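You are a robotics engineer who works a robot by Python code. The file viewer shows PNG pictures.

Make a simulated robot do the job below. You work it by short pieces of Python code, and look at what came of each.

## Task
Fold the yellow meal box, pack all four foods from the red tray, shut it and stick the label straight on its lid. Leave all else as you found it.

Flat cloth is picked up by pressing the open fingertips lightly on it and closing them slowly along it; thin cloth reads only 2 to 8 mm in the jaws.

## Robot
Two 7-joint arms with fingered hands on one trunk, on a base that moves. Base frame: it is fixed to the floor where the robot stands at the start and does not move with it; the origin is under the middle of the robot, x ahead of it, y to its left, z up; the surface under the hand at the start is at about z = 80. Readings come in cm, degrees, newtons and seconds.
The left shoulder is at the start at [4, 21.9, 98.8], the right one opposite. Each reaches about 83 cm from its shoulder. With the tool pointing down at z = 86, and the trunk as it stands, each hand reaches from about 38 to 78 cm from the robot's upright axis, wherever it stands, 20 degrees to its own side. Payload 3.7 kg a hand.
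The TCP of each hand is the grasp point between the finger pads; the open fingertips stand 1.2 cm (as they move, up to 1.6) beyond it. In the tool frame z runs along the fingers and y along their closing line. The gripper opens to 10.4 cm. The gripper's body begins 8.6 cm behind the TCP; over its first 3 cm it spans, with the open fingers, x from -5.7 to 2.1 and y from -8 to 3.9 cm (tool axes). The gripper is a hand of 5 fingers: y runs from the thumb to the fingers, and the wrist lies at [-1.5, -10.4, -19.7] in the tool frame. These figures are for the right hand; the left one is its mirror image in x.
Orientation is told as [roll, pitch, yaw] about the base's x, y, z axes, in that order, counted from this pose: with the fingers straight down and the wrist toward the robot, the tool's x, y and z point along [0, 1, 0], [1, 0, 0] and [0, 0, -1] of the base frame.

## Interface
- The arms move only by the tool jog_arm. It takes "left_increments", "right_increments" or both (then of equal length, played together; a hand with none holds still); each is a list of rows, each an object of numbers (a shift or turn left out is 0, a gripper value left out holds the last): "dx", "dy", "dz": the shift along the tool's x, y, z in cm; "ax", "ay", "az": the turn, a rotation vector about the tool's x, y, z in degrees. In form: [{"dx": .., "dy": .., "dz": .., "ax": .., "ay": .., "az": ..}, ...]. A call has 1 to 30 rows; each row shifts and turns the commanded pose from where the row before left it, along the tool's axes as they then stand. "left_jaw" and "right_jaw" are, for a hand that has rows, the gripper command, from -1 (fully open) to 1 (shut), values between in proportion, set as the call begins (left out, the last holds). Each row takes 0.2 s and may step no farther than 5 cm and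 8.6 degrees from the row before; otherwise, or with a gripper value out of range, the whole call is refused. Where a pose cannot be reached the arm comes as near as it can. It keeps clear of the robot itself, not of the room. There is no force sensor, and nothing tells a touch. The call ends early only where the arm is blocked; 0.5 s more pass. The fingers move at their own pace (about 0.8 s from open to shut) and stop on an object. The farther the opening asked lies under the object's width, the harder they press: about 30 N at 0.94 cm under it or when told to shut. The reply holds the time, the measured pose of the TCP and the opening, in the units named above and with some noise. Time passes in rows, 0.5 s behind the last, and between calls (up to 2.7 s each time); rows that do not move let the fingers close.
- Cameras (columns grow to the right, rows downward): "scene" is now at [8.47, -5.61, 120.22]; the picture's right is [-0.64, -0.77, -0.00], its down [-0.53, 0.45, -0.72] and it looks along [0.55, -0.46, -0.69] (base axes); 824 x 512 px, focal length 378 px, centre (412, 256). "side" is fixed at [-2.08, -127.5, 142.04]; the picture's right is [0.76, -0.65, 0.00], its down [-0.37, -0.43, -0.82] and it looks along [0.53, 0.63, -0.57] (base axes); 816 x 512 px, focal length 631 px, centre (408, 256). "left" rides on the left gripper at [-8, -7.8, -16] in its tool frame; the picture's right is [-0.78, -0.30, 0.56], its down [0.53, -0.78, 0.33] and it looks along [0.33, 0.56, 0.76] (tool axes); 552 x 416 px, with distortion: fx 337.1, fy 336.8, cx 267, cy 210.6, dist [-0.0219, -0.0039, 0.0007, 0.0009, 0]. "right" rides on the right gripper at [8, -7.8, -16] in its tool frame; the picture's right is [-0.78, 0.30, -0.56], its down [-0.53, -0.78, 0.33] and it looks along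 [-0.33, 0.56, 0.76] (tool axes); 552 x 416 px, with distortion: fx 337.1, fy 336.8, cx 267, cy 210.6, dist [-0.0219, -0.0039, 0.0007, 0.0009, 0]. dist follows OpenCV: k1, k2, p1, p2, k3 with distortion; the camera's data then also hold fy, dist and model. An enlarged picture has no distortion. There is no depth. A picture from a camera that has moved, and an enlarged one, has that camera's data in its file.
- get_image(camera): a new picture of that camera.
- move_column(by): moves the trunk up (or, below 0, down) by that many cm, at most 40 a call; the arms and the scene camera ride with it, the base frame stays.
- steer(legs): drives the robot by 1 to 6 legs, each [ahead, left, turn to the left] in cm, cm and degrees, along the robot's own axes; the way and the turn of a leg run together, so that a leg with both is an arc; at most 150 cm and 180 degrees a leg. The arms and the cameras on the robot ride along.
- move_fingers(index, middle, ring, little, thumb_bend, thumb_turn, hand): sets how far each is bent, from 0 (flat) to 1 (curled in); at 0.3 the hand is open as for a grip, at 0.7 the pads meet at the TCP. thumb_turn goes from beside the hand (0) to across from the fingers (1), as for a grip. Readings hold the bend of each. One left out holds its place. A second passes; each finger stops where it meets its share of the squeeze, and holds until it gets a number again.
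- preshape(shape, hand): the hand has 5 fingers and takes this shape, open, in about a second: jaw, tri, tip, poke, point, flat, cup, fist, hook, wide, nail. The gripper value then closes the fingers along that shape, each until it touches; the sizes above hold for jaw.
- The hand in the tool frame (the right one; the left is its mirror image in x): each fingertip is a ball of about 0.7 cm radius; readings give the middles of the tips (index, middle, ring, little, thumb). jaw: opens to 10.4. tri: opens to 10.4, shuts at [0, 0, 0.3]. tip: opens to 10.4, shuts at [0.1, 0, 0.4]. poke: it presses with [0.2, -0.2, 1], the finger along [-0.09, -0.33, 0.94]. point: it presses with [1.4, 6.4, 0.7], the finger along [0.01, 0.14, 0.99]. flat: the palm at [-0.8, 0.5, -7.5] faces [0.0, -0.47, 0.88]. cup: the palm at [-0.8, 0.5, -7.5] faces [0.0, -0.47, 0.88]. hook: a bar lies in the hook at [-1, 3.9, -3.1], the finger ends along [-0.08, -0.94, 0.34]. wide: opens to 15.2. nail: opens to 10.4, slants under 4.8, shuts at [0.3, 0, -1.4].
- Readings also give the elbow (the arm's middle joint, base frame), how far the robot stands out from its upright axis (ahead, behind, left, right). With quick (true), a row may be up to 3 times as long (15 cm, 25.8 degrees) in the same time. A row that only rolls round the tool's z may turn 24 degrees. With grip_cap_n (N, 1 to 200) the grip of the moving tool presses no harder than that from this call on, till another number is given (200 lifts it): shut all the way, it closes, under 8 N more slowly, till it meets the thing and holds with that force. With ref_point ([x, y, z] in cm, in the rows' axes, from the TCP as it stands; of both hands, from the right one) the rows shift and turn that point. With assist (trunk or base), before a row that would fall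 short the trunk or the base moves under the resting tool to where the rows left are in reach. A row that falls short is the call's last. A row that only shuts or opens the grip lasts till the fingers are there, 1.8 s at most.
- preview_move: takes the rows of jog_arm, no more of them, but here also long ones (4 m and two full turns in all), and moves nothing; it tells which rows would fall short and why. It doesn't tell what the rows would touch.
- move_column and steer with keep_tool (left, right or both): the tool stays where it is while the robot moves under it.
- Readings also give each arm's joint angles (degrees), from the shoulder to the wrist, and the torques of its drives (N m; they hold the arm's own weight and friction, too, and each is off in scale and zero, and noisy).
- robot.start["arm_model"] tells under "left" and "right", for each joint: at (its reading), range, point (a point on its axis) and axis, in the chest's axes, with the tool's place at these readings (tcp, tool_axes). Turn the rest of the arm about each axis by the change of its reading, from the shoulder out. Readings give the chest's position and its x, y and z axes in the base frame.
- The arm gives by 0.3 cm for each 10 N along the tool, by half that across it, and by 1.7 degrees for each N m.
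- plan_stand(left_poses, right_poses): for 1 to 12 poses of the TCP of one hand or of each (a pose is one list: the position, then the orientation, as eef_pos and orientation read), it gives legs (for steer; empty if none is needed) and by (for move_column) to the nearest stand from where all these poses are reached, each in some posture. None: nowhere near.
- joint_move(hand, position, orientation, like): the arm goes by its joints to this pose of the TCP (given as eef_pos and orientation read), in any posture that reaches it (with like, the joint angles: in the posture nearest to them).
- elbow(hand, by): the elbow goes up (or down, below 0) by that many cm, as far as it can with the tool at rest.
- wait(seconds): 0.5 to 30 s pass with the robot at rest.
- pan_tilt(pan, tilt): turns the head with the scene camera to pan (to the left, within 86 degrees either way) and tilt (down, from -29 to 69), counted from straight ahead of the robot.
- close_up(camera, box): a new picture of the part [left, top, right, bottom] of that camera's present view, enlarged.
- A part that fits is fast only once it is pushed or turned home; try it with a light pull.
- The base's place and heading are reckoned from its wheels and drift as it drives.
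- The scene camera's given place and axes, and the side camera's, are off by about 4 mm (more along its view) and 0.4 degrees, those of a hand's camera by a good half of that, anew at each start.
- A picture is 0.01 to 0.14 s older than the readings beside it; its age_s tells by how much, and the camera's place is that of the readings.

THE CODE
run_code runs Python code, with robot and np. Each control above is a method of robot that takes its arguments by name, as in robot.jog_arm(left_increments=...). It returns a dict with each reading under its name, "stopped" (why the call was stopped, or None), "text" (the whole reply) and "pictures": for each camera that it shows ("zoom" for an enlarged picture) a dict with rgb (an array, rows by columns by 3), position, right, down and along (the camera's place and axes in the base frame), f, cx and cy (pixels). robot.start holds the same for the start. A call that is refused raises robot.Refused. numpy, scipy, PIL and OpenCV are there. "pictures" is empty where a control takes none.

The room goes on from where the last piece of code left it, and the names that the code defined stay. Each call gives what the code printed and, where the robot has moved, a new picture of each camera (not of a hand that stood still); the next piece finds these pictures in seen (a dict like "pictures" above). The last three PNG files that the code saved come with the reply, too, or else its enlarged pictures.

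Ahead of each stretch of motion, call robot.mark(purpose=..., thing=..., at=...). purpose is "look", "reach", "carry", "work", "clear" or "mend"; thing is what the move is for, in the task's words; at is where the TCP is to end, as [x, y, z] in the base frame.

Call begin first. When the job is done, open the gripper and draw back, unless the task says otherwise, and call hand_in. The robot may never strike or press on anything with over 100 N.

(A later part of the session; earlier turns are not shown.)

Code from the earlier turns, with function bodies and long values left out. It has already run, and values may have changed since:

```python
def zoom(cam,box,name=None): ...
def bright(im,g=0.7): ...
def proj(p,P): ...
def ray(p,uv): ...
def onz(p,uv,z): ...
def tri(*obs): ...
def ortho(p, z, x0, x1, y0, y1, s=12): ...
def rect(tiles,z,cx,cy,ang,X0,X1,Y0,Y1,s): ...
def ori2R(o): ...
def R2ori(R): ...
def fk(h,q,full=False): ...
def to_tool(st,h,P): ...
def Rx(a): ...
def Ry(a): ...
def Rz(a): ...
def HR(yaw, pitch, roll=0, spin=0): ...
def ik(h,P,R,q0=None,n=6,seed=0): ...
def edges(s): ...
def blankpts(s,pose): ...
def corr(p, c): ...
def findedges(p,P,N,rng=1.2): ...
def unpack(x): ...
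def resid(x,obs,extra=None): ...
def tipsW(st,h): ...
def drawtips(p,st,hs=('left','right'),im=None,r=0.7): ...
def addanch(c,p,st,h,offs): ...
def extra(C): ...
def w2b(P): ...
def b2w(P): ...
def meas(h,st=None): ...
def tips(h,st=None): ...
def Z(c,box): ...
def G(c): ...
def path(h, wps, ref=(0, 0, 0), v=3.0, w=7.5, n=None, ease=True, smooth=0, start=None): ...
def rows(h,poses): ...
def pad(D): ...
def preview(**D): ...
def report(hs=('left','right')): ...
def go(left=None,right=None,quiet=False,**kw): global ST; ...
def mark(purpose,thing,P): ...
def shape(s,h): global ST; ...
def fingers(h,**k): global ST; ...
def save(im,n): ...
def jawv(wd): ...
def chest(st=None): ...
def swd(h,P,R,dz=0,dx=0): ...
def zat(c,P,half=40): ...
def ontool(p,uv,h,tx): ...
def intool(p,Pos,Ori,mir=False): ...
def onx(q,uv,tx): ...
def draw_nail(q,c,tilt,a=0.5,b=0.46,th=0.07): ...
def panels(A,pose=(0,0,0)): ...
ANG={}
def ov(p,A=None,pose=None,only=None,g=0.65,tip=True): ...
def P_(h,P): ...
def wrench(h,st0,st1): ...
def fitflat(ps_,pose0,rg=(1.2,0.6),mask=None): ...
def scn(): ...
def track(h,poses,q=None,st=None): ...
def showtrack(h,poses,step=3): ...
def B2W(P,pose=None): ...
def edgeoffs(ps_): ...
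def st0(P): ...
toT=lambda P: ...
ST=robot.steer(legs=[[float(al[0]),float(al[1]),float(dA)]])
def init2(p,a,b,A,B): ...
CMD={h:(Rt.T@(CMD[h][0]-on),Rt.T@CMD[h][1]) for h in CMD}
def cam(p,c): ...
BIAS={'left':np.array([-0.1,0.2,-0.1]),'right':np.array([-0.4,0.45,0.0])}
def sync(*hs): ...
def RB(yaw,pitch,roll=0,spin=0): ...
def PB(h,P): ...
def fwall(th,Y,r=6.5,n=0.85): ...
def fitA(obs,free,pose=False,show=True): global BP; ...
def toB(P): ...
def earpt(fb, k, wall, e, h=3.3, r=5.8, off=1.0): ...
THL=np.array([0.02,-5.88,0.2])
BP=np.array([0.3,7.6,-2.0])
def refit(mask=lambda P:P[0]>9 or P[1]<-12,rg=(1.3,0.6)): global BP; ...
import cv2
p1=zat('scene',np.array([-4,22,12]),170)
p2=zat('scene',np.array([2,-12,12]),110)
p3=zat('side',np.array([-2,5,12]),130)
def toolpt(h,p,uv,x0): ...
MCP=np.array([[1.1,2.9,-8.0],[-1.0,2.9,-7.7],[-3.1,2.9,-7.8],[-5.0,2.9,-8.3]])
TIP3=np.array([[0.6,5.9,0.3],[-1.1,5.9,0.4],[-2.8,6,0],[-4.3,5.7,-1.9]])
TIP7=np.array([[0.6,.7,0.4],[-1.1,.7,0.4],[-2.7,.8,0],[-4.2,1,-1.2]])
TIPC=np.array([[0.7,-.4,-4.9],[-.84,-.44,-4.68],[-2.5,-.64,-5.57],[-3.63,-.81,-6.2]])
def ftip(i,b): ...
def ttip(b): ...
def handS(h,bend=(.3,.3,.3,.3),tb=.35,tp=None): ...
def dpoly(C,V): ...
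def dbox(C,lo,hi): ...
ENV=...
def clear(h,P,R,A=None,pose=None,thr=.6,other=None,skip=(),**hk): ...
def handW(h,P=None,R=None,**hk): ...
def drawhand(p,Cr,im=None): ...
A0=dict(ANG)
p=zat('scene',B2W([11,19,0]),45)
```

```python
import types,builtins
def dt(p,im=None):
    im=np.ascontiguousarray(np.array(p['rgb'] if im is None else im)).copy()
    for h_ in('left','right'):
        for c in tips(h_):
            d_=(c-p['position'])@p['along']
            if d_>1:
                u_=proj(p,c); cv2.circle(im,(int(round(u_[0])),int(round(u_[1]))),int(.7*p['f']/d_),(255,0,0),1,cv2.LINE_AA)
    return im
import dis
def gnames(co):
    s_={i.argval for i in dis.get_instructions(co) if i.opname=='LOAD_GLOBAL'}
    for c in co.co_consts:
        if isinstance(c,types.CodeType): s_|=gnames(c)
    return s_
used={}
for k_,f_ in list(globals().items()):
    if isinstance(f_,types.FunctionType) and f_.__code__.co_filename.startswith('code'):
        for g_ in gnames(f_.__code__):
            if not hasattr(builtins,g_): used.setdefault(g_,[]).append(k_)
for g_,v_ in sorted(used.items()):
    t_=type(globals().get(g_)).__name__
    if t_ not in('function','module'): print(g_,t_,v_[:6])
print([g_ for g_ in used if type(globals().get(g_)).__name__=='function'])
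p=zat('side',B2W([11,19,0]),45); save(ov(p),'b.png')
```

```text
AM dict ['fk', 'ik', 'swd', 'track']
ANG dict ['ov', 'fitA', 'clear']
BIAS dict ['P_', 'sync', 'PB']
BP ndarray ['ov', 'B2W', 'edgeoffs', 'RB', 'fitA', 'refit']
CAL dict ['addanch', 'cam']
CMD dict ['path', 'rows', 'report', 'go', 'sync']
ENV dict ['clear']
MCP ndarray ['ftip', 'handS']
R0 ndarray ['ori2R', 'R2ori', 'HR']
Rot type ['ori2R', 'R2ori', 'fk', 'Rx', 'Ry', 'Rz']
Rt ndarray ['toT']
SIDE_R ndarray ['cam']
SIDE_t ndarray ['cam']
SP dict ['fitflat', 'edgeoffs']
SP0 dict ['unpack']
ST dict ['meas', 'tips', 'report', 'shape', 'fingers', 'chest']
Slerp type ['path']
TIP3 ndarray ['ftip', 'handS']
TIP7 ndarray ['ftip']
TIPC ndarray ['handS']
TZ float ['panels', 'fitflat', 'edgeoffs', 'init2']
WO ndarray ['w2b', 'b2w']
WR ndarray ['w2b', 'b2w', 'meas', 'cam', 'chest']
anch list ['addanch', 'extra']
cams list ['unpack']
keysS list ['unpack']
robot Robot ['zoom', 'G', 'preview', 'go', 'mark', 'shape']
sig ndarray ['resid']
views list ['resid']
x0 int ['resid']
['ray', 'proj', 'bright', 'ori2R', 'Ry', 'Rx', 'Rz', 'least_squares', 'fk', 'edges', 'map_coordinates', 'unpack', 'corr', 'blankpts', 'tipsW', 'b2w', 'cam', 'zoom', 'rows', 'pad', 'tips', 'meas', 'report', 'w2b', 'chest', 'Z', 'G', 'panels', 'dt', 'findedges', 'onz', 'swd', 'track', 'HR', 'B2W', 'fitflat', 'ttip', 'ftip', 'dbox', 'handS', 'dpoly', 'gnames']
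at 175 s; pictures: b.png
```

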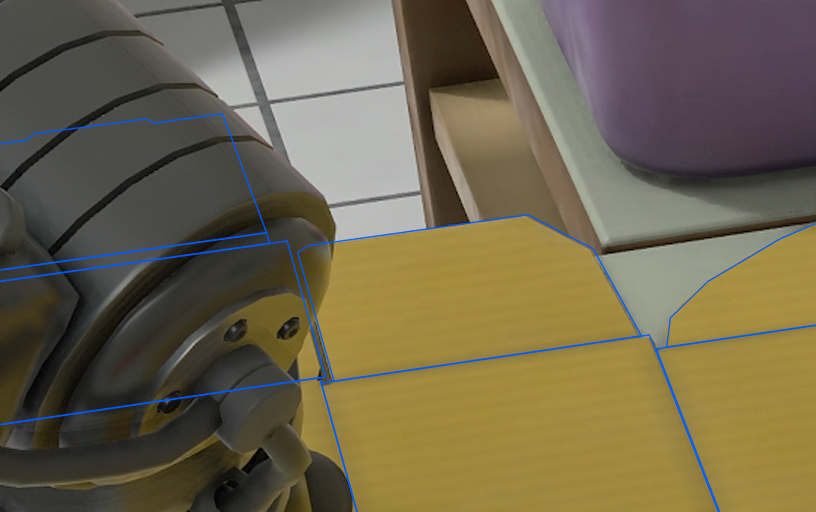

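```python
def bear(k,e,h=3.3,r=6.0,off=.85,wall=0):
    # point off the outer face of a back ear, box frame
    a=np.radians(e); w=np.radians(wall); y=12.05+r*np.cos(a)+off*np.sin(a); n=r*np.sin(a)-off*np.cos(a)
    return np.array([8.2+h*np.cos(w)-n*np.sin(w),k*y,.14+h*np.sin(w)+n*np.cos(w)])
L='left'; Rr='right'
print(toB(CMD[L][0]+CMD[L][1]@THL))
w1=[(PB(L,earpt(-1,1,72,e_)+np.array([-.35,0,.45])),RB(-85+(152-e_)*.08,25+(152-e_)*.1)) for e_ in (140,125,110,95,82)]
w1+=[(PB(L,[0.5,17.5,5.5]),RB(-72,40)),(PB(L,[7,21,4.2]),RB(-62,52)),(PB(L,[10.6,21.9,2.0]),RB(-57,58))]
pl1=path(L,w1,ref=THL,v=2.2,w=6)
print(len(pl1),toB(pl1[-1][0]+pl1[-1][1]@THL))
showtrack(L,pl1,3)
A0=dict(ANG); A0['fl']=88; oR=handW(Rr)
for P_i,R_i in pl1[5:]: print(toB(P_i+R_i@THL),clear(L,P_i,R_i,A0,other=oR,thr=.8))
w2=[(PB(L,[11.2,20.6,-0.5]),RB(-57,58)),(PB(L,[11.8,19.2,-2.0]),RB(-57,58)),(PB(L,[11.9,18.5,-2.1]),RB(-57,58)),(PB(L,[11.9,18.45,-.5]),RB(-57,57)),(PB(L,[11.8,18.3,1.0]),RB(-58,55)),(PB(L,[11.7,17.8,2.4]),RB(-60,52))]
for e_,yw,pt in ((45,-62,48),(60,-65,44),(75,-68,40),(90,-71,36),(105,-74,32),(120,-76,29),(135,-78,27),(147,-80,25),(157,-80,25)):
    w2.append((PB(L,bear(1,e_,h=3.4,r=6.1)),RB(yw,pt,(e_-45)*.05)))
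for (P_i,R_i),e_ in zip(w2,(0,0,3,12,20,30,45,60,75,90,105,120,135,147,157)):
    A0['bl']=e_; Pt=P_i+BIAS[L]-R_i@THL
    print(e_,toB(P_i),round(swd(L,Pt,R_i),1),clear(L,Pt,R_i,A0,other=oR,thr=.6))
pl2=path(L,w2,ref=THL,v=1.5,w=6,start=pl1[-1]); print(len(pl2))
showtrack(L,pl1+pl2,4)
```

```text
[-6.2   6.56  4.76]
14 [10.55 21.8   1.85]
0 [ 56.  48. -53.  95. 117. -59. -56.] elb [-29.  45.  16.] wr [-5. 28. 21.] e 0.0 swd 44.3
3 [ 51.  53. -47.  89. 126. -62. -65.] elb [-31.  47.  16.] wr [-5. 35. 20.] e 0.0 swd 46.3
6 [ 49.  52. -41.  79. 132. -63. -73.] elb [-32.  47.  15.] wr [-3. 40. 18.] e 0.0 swd 49.8
9 [ 48.  46. -36.  64. 138. -64. -83.] elb [-30.  45.  14.] wr [-1. 44. 15.] e 0.0 swd 54.0
12 [ 51.  37. -31.  42. 142. -68. -95.] elb [-27.  41.  13.] wr [ 1. 47. 10.] e 0.0 swd 58.3
13 [ 52.  35. -31.  37. 143. -70. -98.] elb [-26.  40.  13.] wr [ 2. 47.  9.] e 0.0 swd 59.1
[-1.93 15.56  5.33] {}
[-0.44 16.71  5.34] {}
[ 1.12 17.76  5.22] {}
[ 2.8  18.66  4.88] {}
[ 4.49 19.57  4.54] {}
[ 6.17 20.48  4.21] {}
[ 7.9  21.13  3.47] {}
[ 9.67 21.58  2.39] {}
[10.55 21.8   1.85] {}
0 [11.15 20.5  -0.65] 60.0 {'bl:thumb': 0.42, 'bl:thumbtip': 0.31}
0 [11.75 19.1  -2.15] 60.5 {'bl:thumb1': 0.12, 'bl:thumb': 0.16}
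3 [11.85 18.4  -2.25] 60.4 {'bl:thumb1': -0.34, 'bl:thumb': 0.42, 'table:thumbtip': 0.45}
12 [11.85 18.35 -0.65] 59.7 {'bl:thumb1': -0.45, 'bl:thumb': 0.0, 'table:thumbtip': 0.4}
20 [11.75 18.2   0.85] 59.1 {'bl:thumb1': -0.46, 'bl:thumb': -0.46}
30 [11.65 17.7   2.25] 58.8 {'bl:thumb1': -0.62, 'bl:thumb': -0.62, 'bl:thumbtip': 0.2}
45 [11.55 16.86  3.7 ] 58.5 {'bl:thumb1': -0.29, 'bl:thumb': -0.29, 'bl:thumbtip': 0.15}
60 [11.55 15.73  4.85] 58.4 {'bl:thumb1': 0.1, 'bl:thumb': 0.08, 'bl:thumbtip': 0.15}
75 [11.55 14.35  5.66] 58.4 {'bl:thumb1': 0.49, 'bl:thumb': 0.26, 'bl:thumbtip': 0.16}
90 [11.55 12.8   6.09] 58.5 {'bl:thumb': 0.4, 'bl:thumbtip': 0.17}
105 [11.55 11.19  6.1 ] 58.7 {'bl:thumb': 0.52, 'bl:thumbtip': 0.18}
120 [11.55  9.63  5.7 ] 58.7 {'bl:thumbtip': 0.19}
135 [11.55  8.24  4.9 ] 58.8 {'bl:thumbtip': 0.2}
147 [11.55  7.3   4.03] 59.0 {'bl:thumbtip': 0.2}
157 [11.55  6.67  3.16] 58.9 {'bl:thumbtip': 0.2}
19
0 [ 56.  48. -53.  95. 117. -59. -56.] elb [-29.  45.  16.] wr [-5. 28. 21.] e 0.0 swd 44.3
4 [ 49.  54. -45.  87. 128. -62. -68.] elb [-32.  47.  16.] wr [-5. 37. 19.] e 0.0 swd 47.1
8 [ 48.  49. -38.  69. 136. -63. -79.] elb [-31.  45.  14.] wr [-2. 43. 16.] e 0.0 swd 52.6
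12 [ 51.  37. -31.  42. 142. -68. -95.] elb [-27.  41.  13.] wr [ 1. 47. 10.] e 0.0 swd 58.3
16 [  54.   30.  -31.   28.  142.  -72. -103.] elb [-25.  38.  13.] wr [ 3. 45.  6.] e 0.0 swd 60.1
20 [ 55.  32. -34.  38. 139. -66. -96.] elb [-25.  38.  13.] wr [ 4. 43.  9.] e 0.0 swd 59.0
24 [ 65.  32. -45.  42. 129. -67. -83.] elb [-23.  38.  17.] wr [ 7. 38. 17.] e 0.0 swd 58.4
28 [ 72.  26. -53.  40. 121. -70. -79.] elb [-20.  35.  20.] wr [ 9. 31. 21.] e 0.0 swd 58.6
32 [ 72.  21. -57.  38. 118. -69. -82.] elb [-19.  32.  19.] wr [ 9. 27. 19.] e 0.0 swd 58.9
32 [ 72.  21. -57.  38. 118. -69. -82.] elb [-19.  32.  19.] wr [ 9. 27. 19.] e 0.0 swd 58.9
at 175 s; pictures: none, as the robot has not moved
```

```python
mark('reach','back-left ear of the yellow meal box',pl1[-1][0])
r_=go(left=pl1)
ANG['fl']=88
p=zat('scene',B2W([2,14,2]),120); save(ov(p),'a.png')
p=zat('side',B2W([11,19,0]),50); save(ov(p),'b.png')
p=G('left'); save(ov(p),'c.png')
```

```text
left tcp [12.46 27.02  6.9 ] err [ 0.17  0.1  -0.04] [ 0.   0.2 -0.1] w 10.39 q [53.1, 34.1, -28.0, 34.5, 139.7, -71.6, -97.6] elb [-26.  39.  13.]
    tips [[13.67, 23.91, 11.69], [15.22, 24.6, 11.76], [16.42, 25.79, 11.97], [16.87, 28.06, 12.78], [10.93, 29.54, 1.87]] tq [14.86, 4.33, 3.55, 4.25, 1.09, -0.22, 0.15]
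at 183 s; pictures: scene, left, side, a.png, b.png, c.png
```

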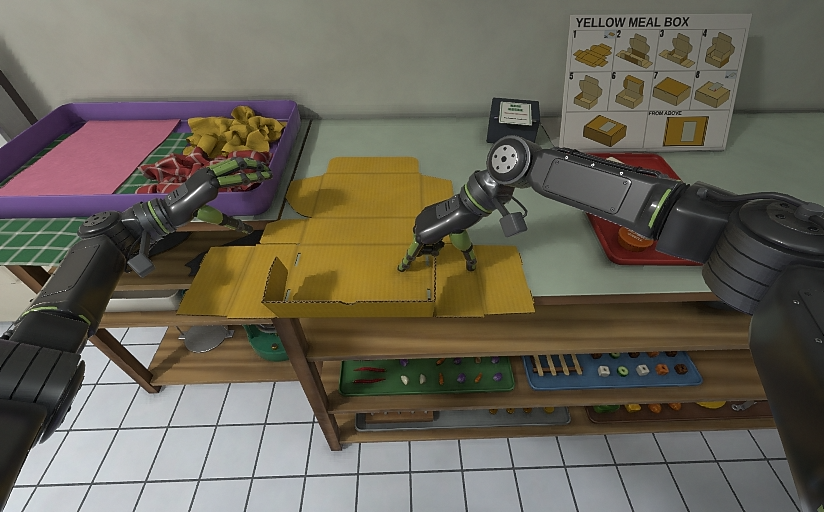

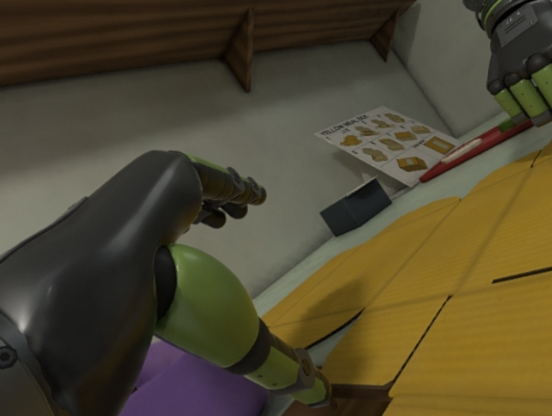

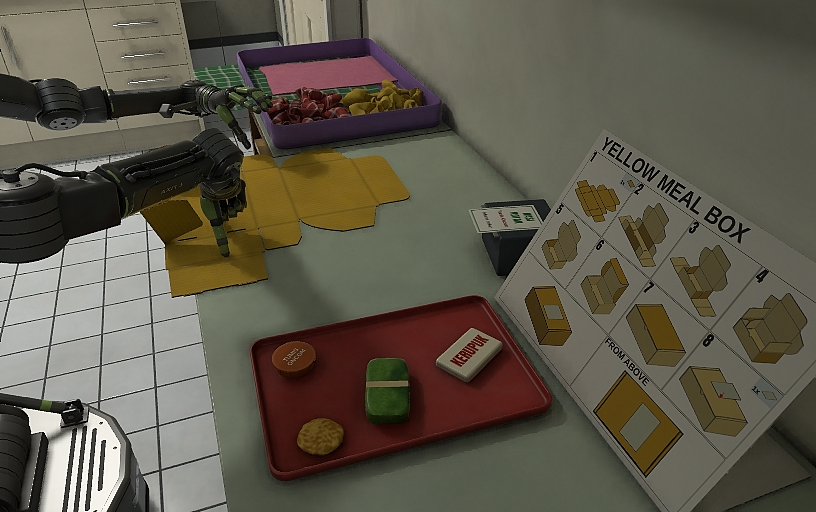

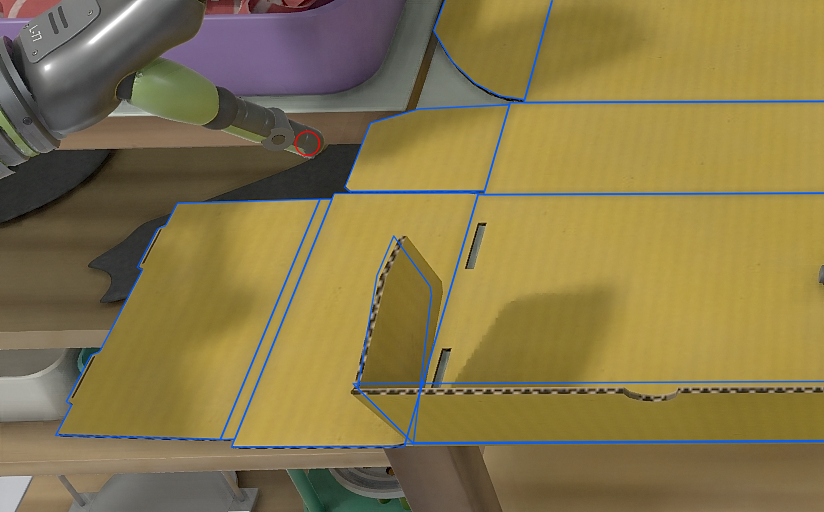

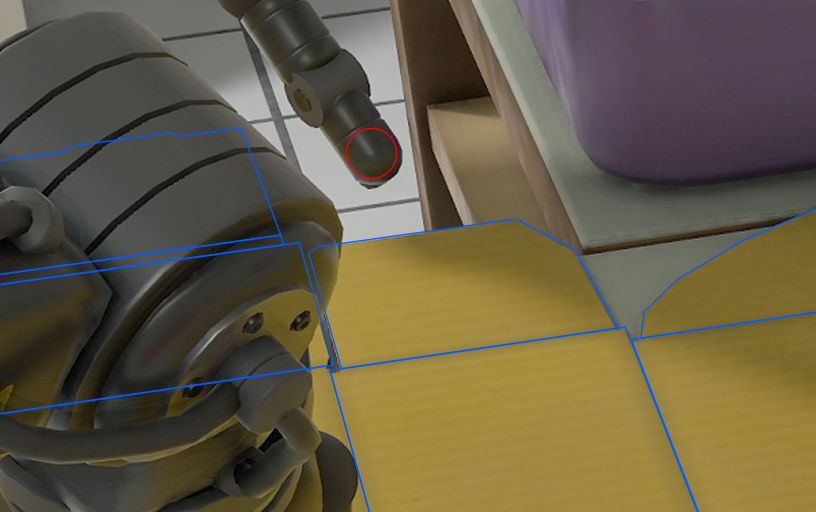

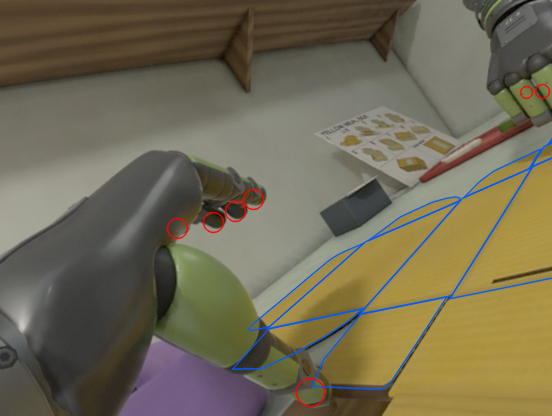

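```python
ANG['f']=70.5; ANG['fl']=92
BIAS[L]=np.array([.15,.1,0.])
w2=[(PB(L,[11.2,20.7,-0.5]),RB(-57,58)),(PB(L,[11.8,19.3,-2.05]),RB(-57,58)),(PB(L,[11.9,18.55,-2.15]),RB(-57,58)),(PB(L,[11.9,18.5,-.5]),RB(-57,57)),(PB(L,[11.8,18.35,1.05]),RB(-58,55)),(PB(L,[11.7,17.8,2.4]),RB(-60,52))]
for e_,yw,pt in ((45,-62,48),(60,-65,44)):
    w2.append((PB(L,bear(1,e_,h=3.4,r=6.1)),RB(yw,pt,(e_-45)*.05)))
pl2=path(L,w2,ref=THL,v=1.1,w=6)
mark('work','back-left ear of the yellow meal box',pl2[-1][0])
r_=go(left=pl2)
ANG['bl']=60
p=zat('scene',B2W([8,14,2]),100); save(ov(p),'a.png')
p=zat('side',B2W([11,16,3]),60); save(ov(p),'b.png')
```

```text
left tcp [13.05 19.62  9.13] err [-0.03  0.03 -0.1 ] [ 0. -0. -0.] w 10.39 q [61.5, 32.5, -39.9, 42.7, 128.6, -67.1, -83.9] elb [-23.  38.  16.]
    tips [[14.18, 15.38, 12.98], [15.82, 15.83, 13.03], [17.19, 16.79, 13.35], [18.03, 18.75, 14.56], [11.44, 23.49, 4.84]] tq [15.18, 2.89, 4.35, 3.97, 1.27, 0.14, 0.11]
at 189 s; pictures: scene, left, side, a.png, b.png
```

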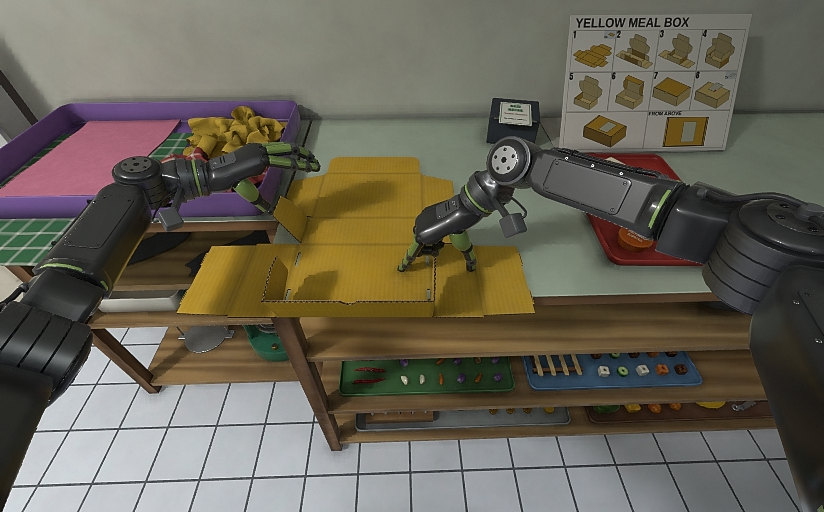

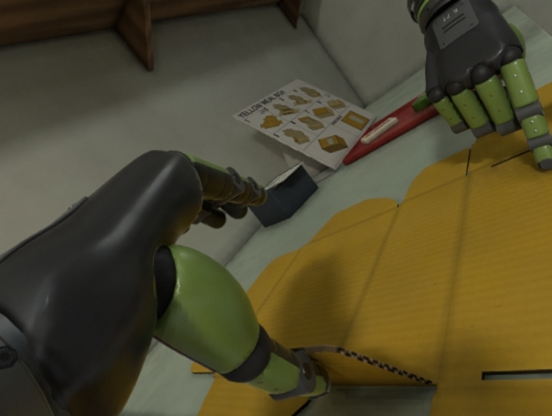

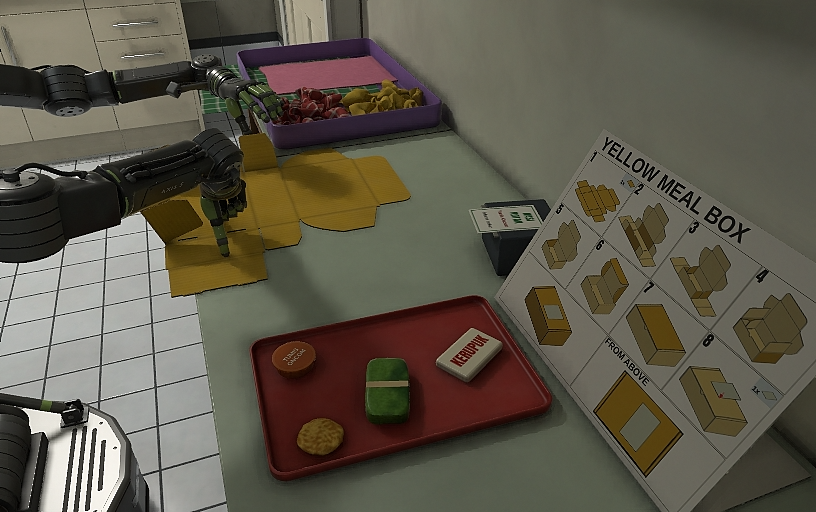

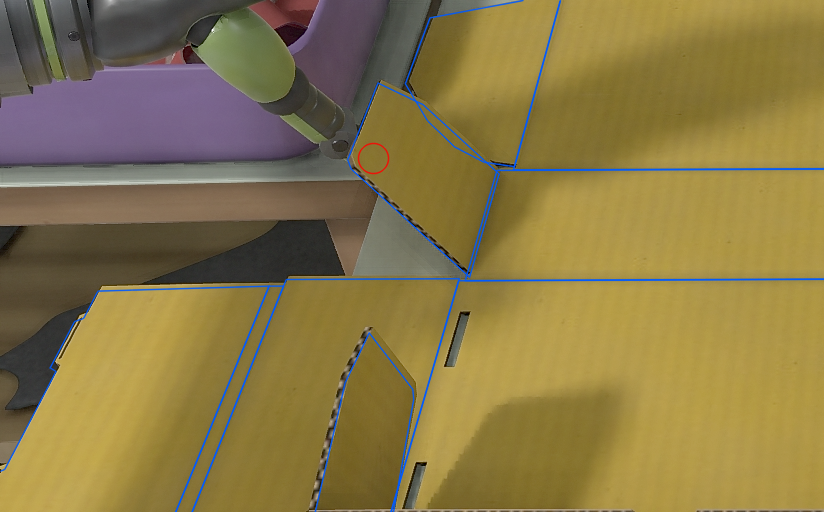

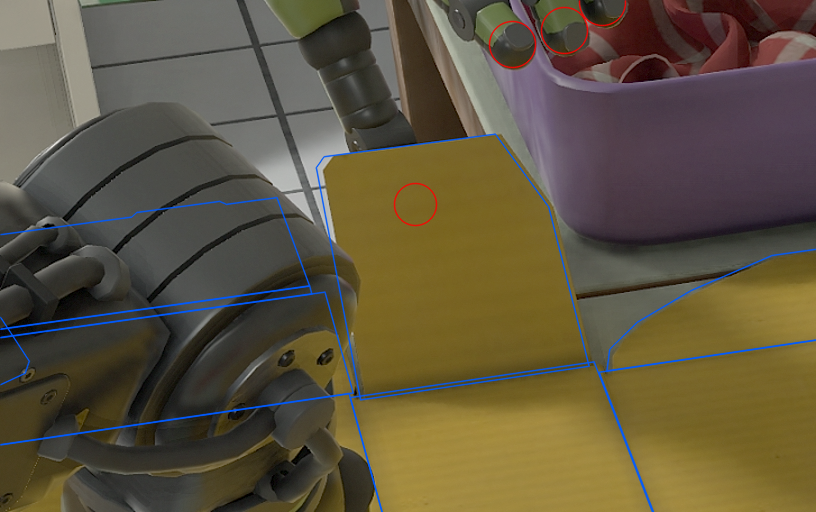

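```python
BIAS[L]=np.array([.0,.05,-.05])
w3=[]
for e_,yw,pt in ((75,-68,40),(90,-71,36),(105,-74,32),(120,-76,29),(135,-78,27),(147,-80,25),(157.5,-80,25)):
    w3.append((PB(L,bear(1,e_,h=3.4,r=6.1,off=.8)),RB(yw,pt,(e_-45)*.07)))
pl3=path(L,w3,ref=THL,v=1.5,w=6)
w4=[(PB(L,bear(1,e_,h=3.2,r=6.1,off=.8)),RB(yw,pt,ro)) for e_,yw,pt,ro in ((145,-81,23,9),(128,-82,20,10.5),(110,-84,16,12),(92,-86,11,14))]
Rp=RB(-90,0,18); Pp=PB(L,[10.15,11.9,6.5])
w4.append((Pp+Rp@THL,Rp))
pl4=path(L,w4,ref=THL,v=1.8,w=6,start=pl3[-1])
A0=dict(ANG); A0['bl']=90
print(clear(L,*pl4[-1],A0,other=oR,thr=1.2))
lift=[]
for th in range(0,91,10):
    Pq=bear(1,90,h=1.95,r=6.1,off=-.15,wall=th); Rq=RB(-90,-8*th/90,18-8*th/90); Pt=B2W(Pq)-Rq@np.array([0,0,.33]); lift.append((Pt,Rq))
    A0['b']=th
    print(th,Pq,round(swd(L,Pt,Rq),1),clear(L,Pt,Rq,A0,other=oR,thr=1.0,bend=(.69,.4,.3,.3),tb=.69,skip=('bl',)), {k:v for k,v in clear(L,Pt,Rq,A0,thr=.5,bend=(.69,.4,.3,.3),tb=.69).items() if k.startswith('bl') and 'index' not in k and 'thumb' not in k})
showtrack(L,pl3+pl4+lift,3)
```

```text
{}
0 [10.15 11.9   6.24] 54.9 {} {}
10 [ 9.06 11.9   6.49] 54.0 {} {}
20 [ 7.95 11.9   6.54] 53.1 {} {}
30 [ 6.84 11.9   6.4 ] 52.2 {} {}
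40 [ 5.77 11.9   6.07] 51.4 {} {}
50 [ 4.78 11.9   5.55] 50.7 {} {}
60 [ 3.89 11.9   4.88] 50.0 {} {}
70 [ 3.13 11.9   4.06] 49.6 {} {}
80 [ 2.53 11.9   3.12] 49.3 {} {}
90 [ 2.1  11.9   2.09] 49.2 {'base:indextip': 0.52, 'base:middletip': 0.1, 'base:ringtip': 0.96, 'sl:indextip': 0.98, 'table:indextip': 0.94, 'table:middletip': 0.52} {}
0 [ 63.  32. -41.  43. 127. -67. -83.] elb [-23.  38.  16.] wr [ 6. 39. 17.] e 0.0 swd 58.3
3 [ 69.  28. -48.  42. 121. -69. -80.] elb [-21.  36.  19.] wr [ 8. 34. 20.] e 0.0 swd 58.3
6 [ 71.  24. -52.  43. 117. -69. -79.] elb [-20.  34.  19.] wr [ 9. 29. 21.] e 0.0 swd 58.3
9 [ 70.  22. -54.  42. 115. -68. -82.] elb [-20.  33.  19.] wr [ 9. 27. 19.] e 0.0 swd 58.3
12 [ 73.  26. -57.  47. 110. -70. -79.] elb [-20.  35.  21.] wr [ 8. 28. 24.] e 0.0 swd 57.4
15 [ 75.  32. -62.  55. 104. -72. -79.] elb [-21.  37.  22.] wr [ 7. 29. 25.] e 0.0 swd 56.0
18 [ 75.  35. -64.  60. 101. -71. -78.] elb [-22.  39.  22.] wr [ 6. 30. 26.] e 0.0 swd 54.9
21 [ 75.  40. -65.  70.  99. -72. -70.] elb [-23.  41.  22.] wr [ 3. 29. 27.] e 0.0 swd 52.2
24 [ 74.  43. -67.  78.  97. -72. -64.] elb [-24.  43.  22.] wr [ 1. 28. 26.] e 0.0 swd 50.0
27 [ 72.  43. -69.  80.  95. -72. -61.] elb [-25.  43.  21.] wr [ 0. 27. 23.] e 0.0 swd 49.2
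27 [ 72.  43. -69.  80.  95. -72. -61.] elb [-25.  43.  21.] wr [ 0. 27. 23.] e 0.0 swd 49.2
at 189 s; pictures: none, as the robot has not moved
```

```python
mark('work','back-left ear of the yellow meal box',pl3[-1][0])
r_=go(left=pl3)
ANG['bl']=157
p=zat('scene',B2W([10,10,2]),70); save(ov(p),'a.png')
mark('reach','back-left ear of the yellow meal box, to raise the back wall by it',pl4[-1][0])
r_=go(left=pl4)
ANG['bl']=90
pa=zat('scene',B2W([10,12,4]),70); save(ov(pa),'b.png')
pb=G('left'); save(ov(pb),'c.png')
```

```text
left tcp [11.77  9.02  5.95] err [-0.07 -0.03  0.05] [-0.2  0.2 -0.2] w 9.5 q [70.2, 22.2, -54.3, 42.1, 115.5, -68.3, -81.9] elb [-20.  32.  19.]
    tips [[11.67, 3.6, 8.1], [13.36, 3.61, 8.27], [14.88, 4.05, 8.87], [16.07, 5.23, 10.67], [11.31, 13.89, 3.42]] tq [16.78, 0.23, 4.84, 3.2, 0.99, 0.23, 0.17]
left tcp [10.25 19.67  6.53] err [ 0.13  0.15 -0.02] [-0.1 -0.1 -0.1] w 10.18 q [75.5, 35.2, -63.6, 58.8, 101.2, -71.6, -79.3] elb [-22.  39.  22.]
    tips [[9.6, 13.88, 6.13], [11.24, 13.65, 6.51], [12.66, 13.64, 7.44], [13.58, 13.84, 9.71], [10.44, 25.49, 6.35]] tq [15.6, 1.36, 5.81, 1.78, 0.72, 0.47, 0.12]
at 199 s; pictures: scene, left, side, a.png, b.png, c.png
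```

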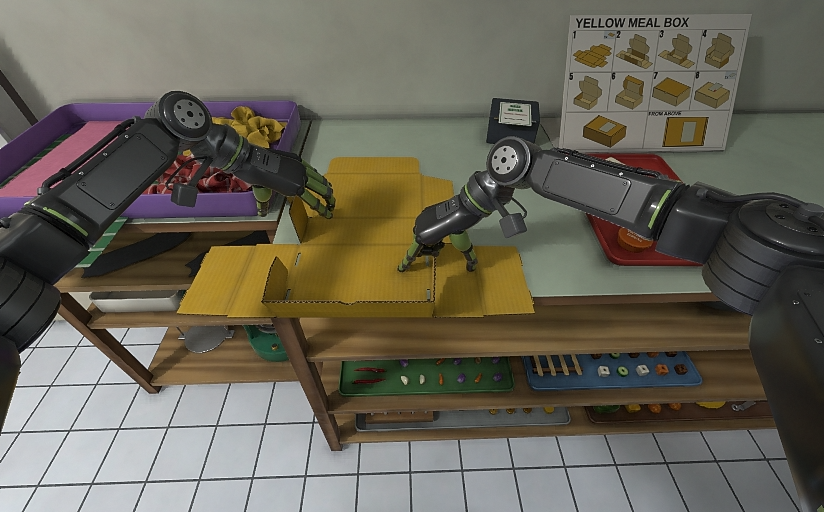

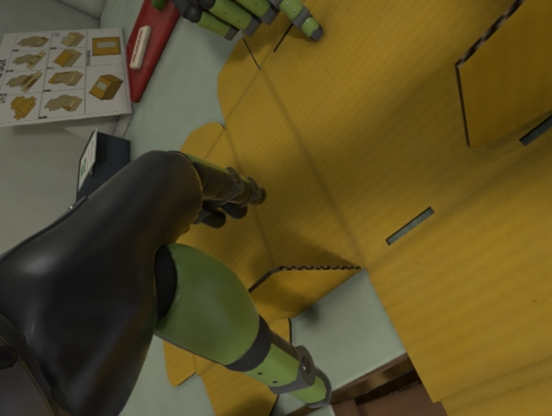

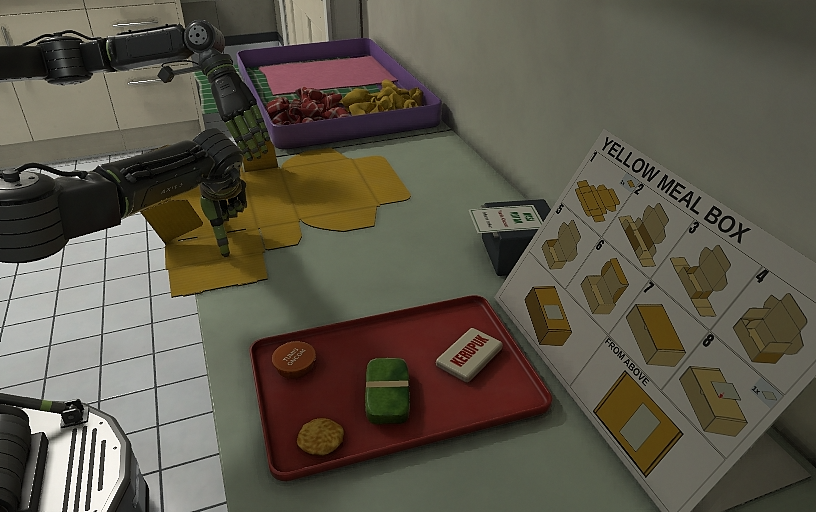

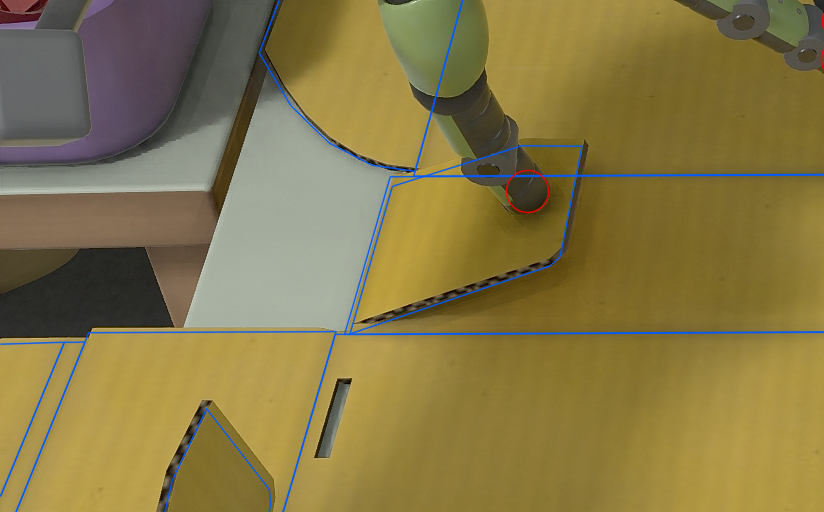

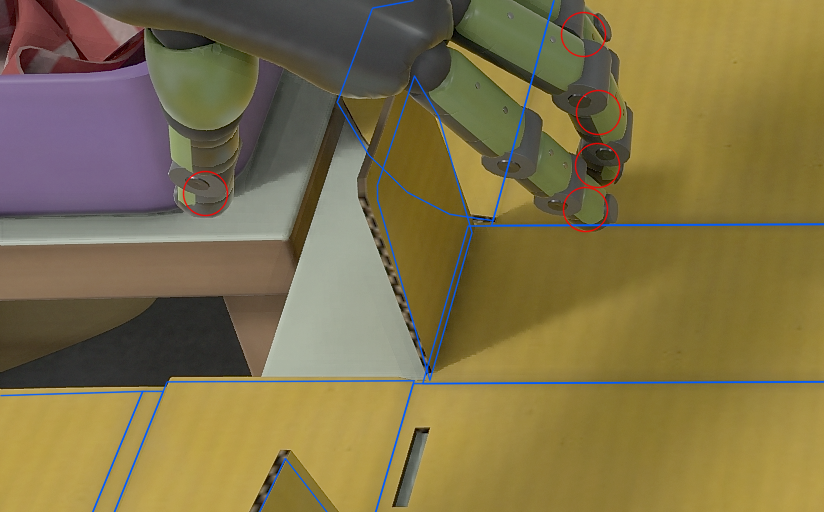

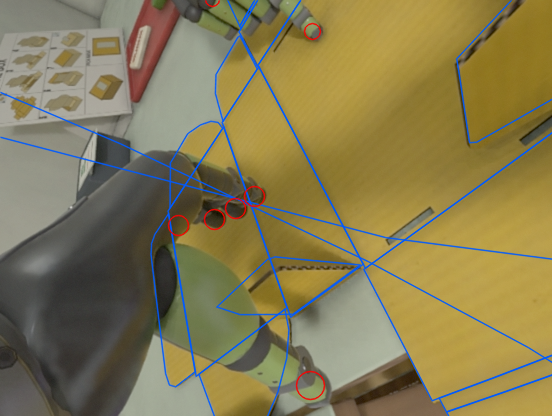

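```python
mark('reach','back-left ear of the yellow meal box',CMD[L][0])
r_=fingers(L,index=.73,thumb_bend=.73,thumb_turn=.94,middle=.38)
print(ST['left_bend'],ST['left_fingertips'])
print([toB(t_) for t_ in tips(L)])
pa=zat('scene',B2W([10,12,5]),50); save(ov(pa),'b.png')
pb=G('left'); save(bright(pb['rgb']) if False else pb['rgb'],'c.png')
```

```text
left [0.69, 0.38, 0.3, 0.3, 0.73, 0.98] [[-0.59, 0.96, 0.41], [1.1, 4.89, 0.39], [2.72, 5.96, -0.06], [4.29, 5.74, -1.93], [-0.74, -0.58, 0.17]]
[0.69, 0.38, 0.3, 0.3, 0.73, 0.98] [[-0.59, 0.96, 0.41], [1.1, 4.89, 0.39], [2.72, 5.96, -0.06], [4.29, 5.74, -1.93], [-0.74, -0.58, 0.17]]
[array([ 9.85, 11.05,  5.96]), array([11.45,  7.12,  6.51]), array([12.85,  6.05,  7.43]), array([13.77,  6.27,  9.7 ]), array([ 9.64, 12.59,  6.14])]
at 203 s; pictures: scene, left, side, b.png, c.png
```

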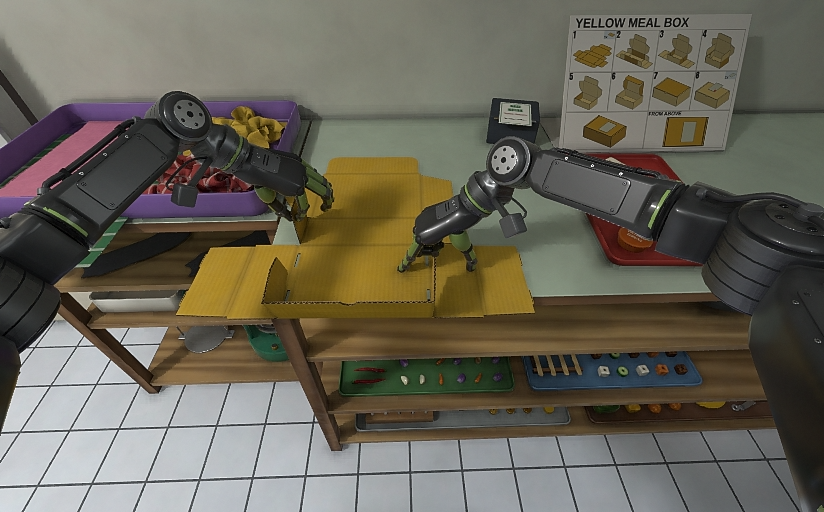

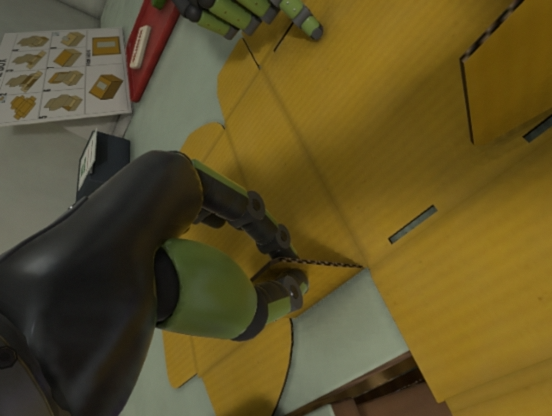

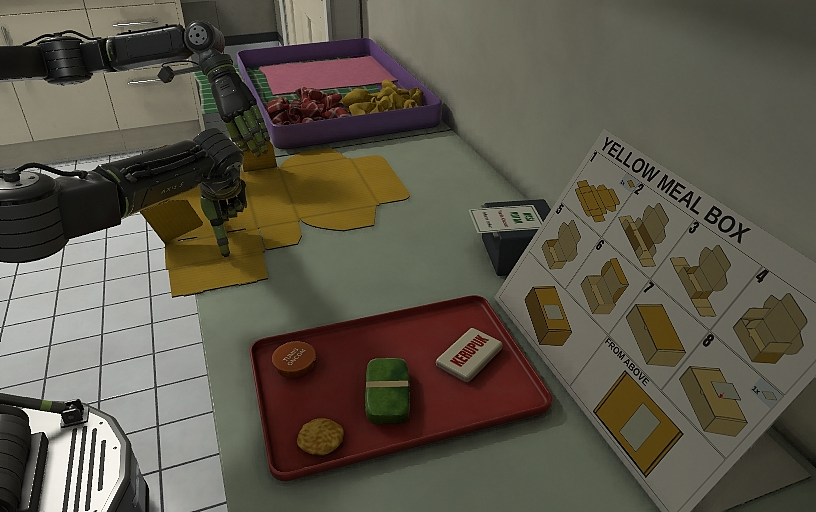

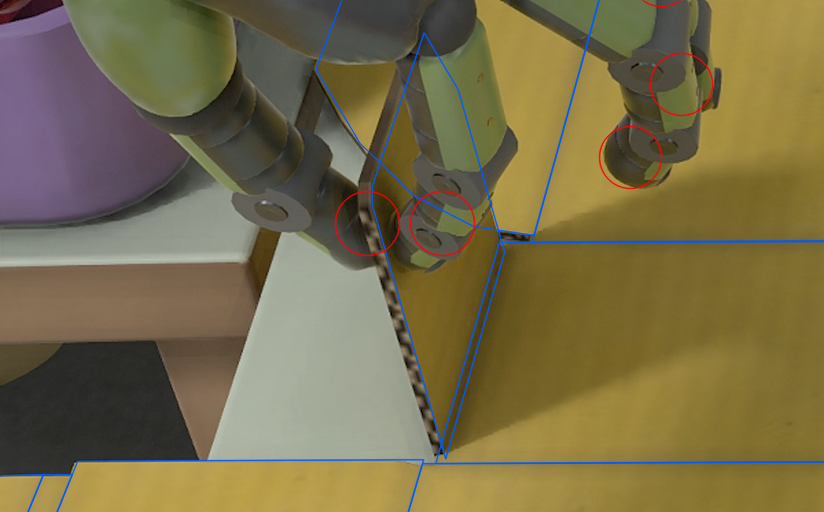

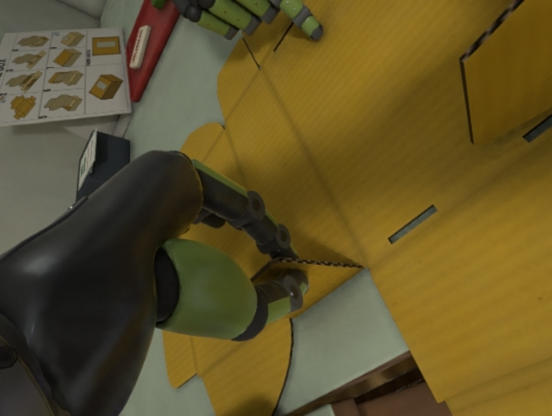

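```python
print(BP); refit(mask=lambda P:(P[0]>17 and P[1]<24) or P[1]<-12); print(BP)
PIN=(np.array(ST['left_fingertips'][0])+np.array(ST['left_fingertips'][4]))/2
Pm,Rm=meas(L); pin0=toB(Pm+Rm@PIN); print(PIN,pin0)
A0=dict(ANG); 
for th in (80,90):
    A0['b']=th; print(th,clear(Rr,*meas(Rr),A0,tp=ST['right_fingertips'],thr=1.5))
BIAS[L]=Pm-CMD[L][0]; print(BIAS[L])
def liftpose(th,dz=0):
    w=np.radians(th); h_=pin0[0]-8.2; n_=pin0[2]-.14
    return (PB(L,[8.2+h_*np.cos(w)-n_*np.sin(w),pin0[1],.14+h_*np.sin(w)+n_*np.cos(w)+dz]),RB(-90,-7*th/90,18-8*th/90))
pl=path(L,[liftpose(t_) for t_ in range(5,51,5)],ref=PIN,v=.7,w=5)
mark('work','back wall of the yellow meal box',pl[-1][0])
r_=go(left=pl)
print(ST['left_fingertips'])
ANG['b']=50; ANG['bl']=90
pa=zat('scene',B2W([10,2,8]),150); save(ov(pa),'a.png')
pb=zat('side',B2W([15,0,10]),150); save(ov(pb),'b.png')
```

```text
[-0.33  7.92 -1.43]
fit [-0.32  8.   -1.4 ] 121 0.015
[-0.32  8.   -1.4 ]
[-0.67  0.19  0.29] [ 9.74 11.74  6.05]
80 {'base:index': 0.57, 'base:indextip': -0.41, 'sr:thumb': 0.44, 'sr:thumbtip': -0.17, 'or:thumb': 0.79, 'or:thumbtip': 0.31, 'ir:thumb': 1.25, 'ir:thumbtip': 0.89, 'table:index': 0.99, 'table:indextip': 0.01, 'table:thumb': 0.86, 'table:thumbtip': 0.25}
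90 {'base:index': 0.57, 'base:indextip': -0.41, 'b:little1': 0.51, 'b:little': 1.15, 'b:palm': 1.08, 'br:little1': 1.03, 'br:little': 1.21, 'br:palm': 1.25, 'lid:little1': 0.23, 'lid:palm': 0.54, 'dr:little1': 0.55, 'dr:palm': 0.53, 'dr:flange': 1.31, 'sr:thumb': 0.44, 'sr:thumbtip': -0.17, 'or:thumb': 0.79, 'or:thumbtip': 0.31, 'ir:thumb': 1.25, 'ir:thumbtip': 0.89, 'table:index': 0.99, 'table:indextip': 0.01, 'table:thumb': 0.86, 'table:thumbtip': 0.25}
[ 0.14  0.16 -0.02]
left tcp [ 5.46 19.7   6.29] err [0.39 0.09 0.7 ] [-0.4 -0.8 -0.2] w 0.0 q [74.2, 41.5, -65.0, 73.8, 98.2, -72.8, -67.3] elb [-24.  42.  22.]
    tips [[4.38, 19.22, 5.83], [6.57, 14.81, 5.9], [8.01, 13.68, 6.67], [9.07, 13.76, 8.88], [4.8, 20.49, 5.94]] tq [7.53, 0.49, 1.68, 2.32, 0.95, -2.2, 0.42]
[[-1.15, 0.52, 0.15], [1.1, 4.89, 0.39], [2.72, 5.96, -0.06], [4.29, 5.74, -1.93], [-0.74, -0.76, 0.22]]
at 211 s; pictures: scene, left, side, a.png, b.png
```

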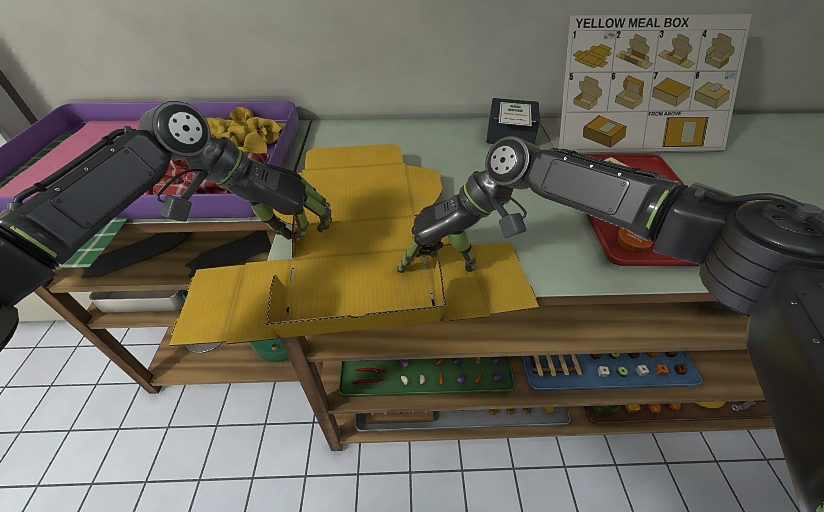

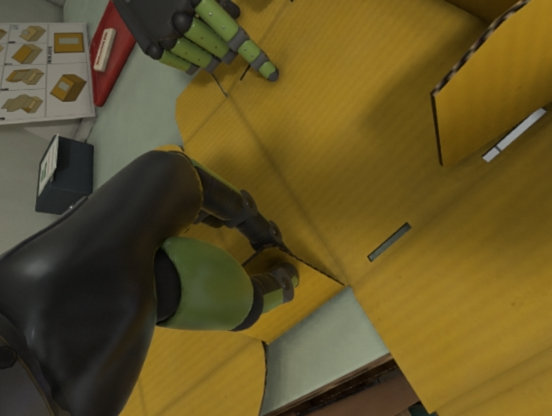

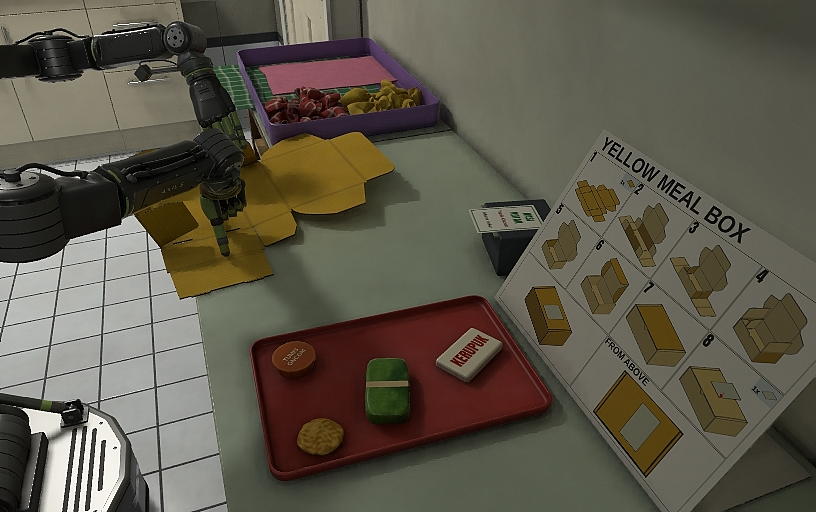

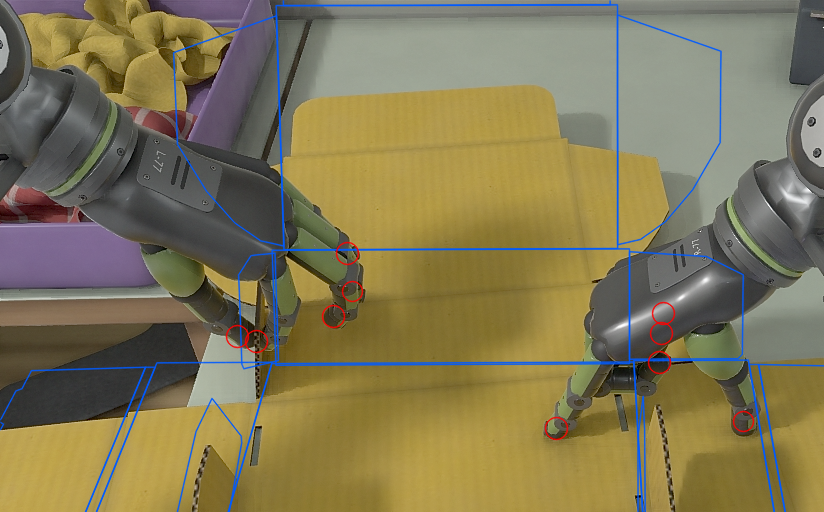

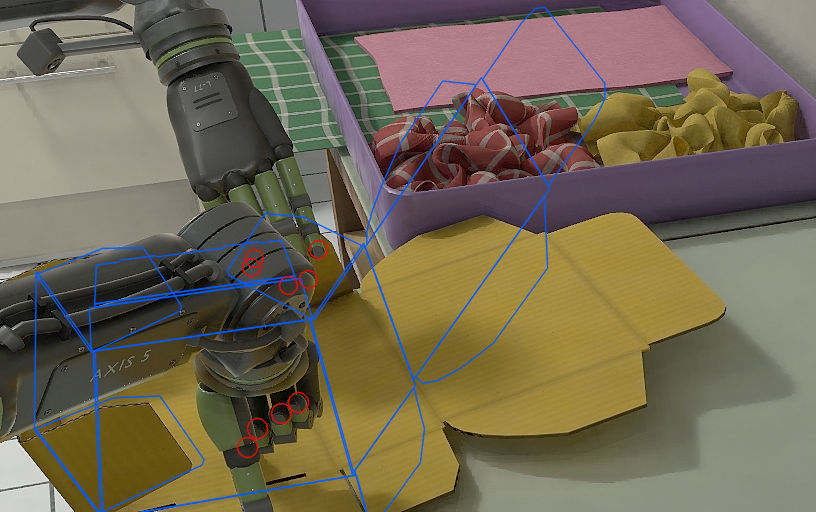

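```python
Pm,Rm=meas(L)
pa=zat('scene',Pm,45); save(dt(pa,bright(pa['rgb']) if False else None),'a.png')
pb=zat('left',Pm,70); save(dt(pb),'b.png')
pc=zat('side',Pm+np.array([3,0,-2]),45); save(dt(pc),'c.png')
```

```text
at 215 s; pictures: a.png, b.png, c.png
```

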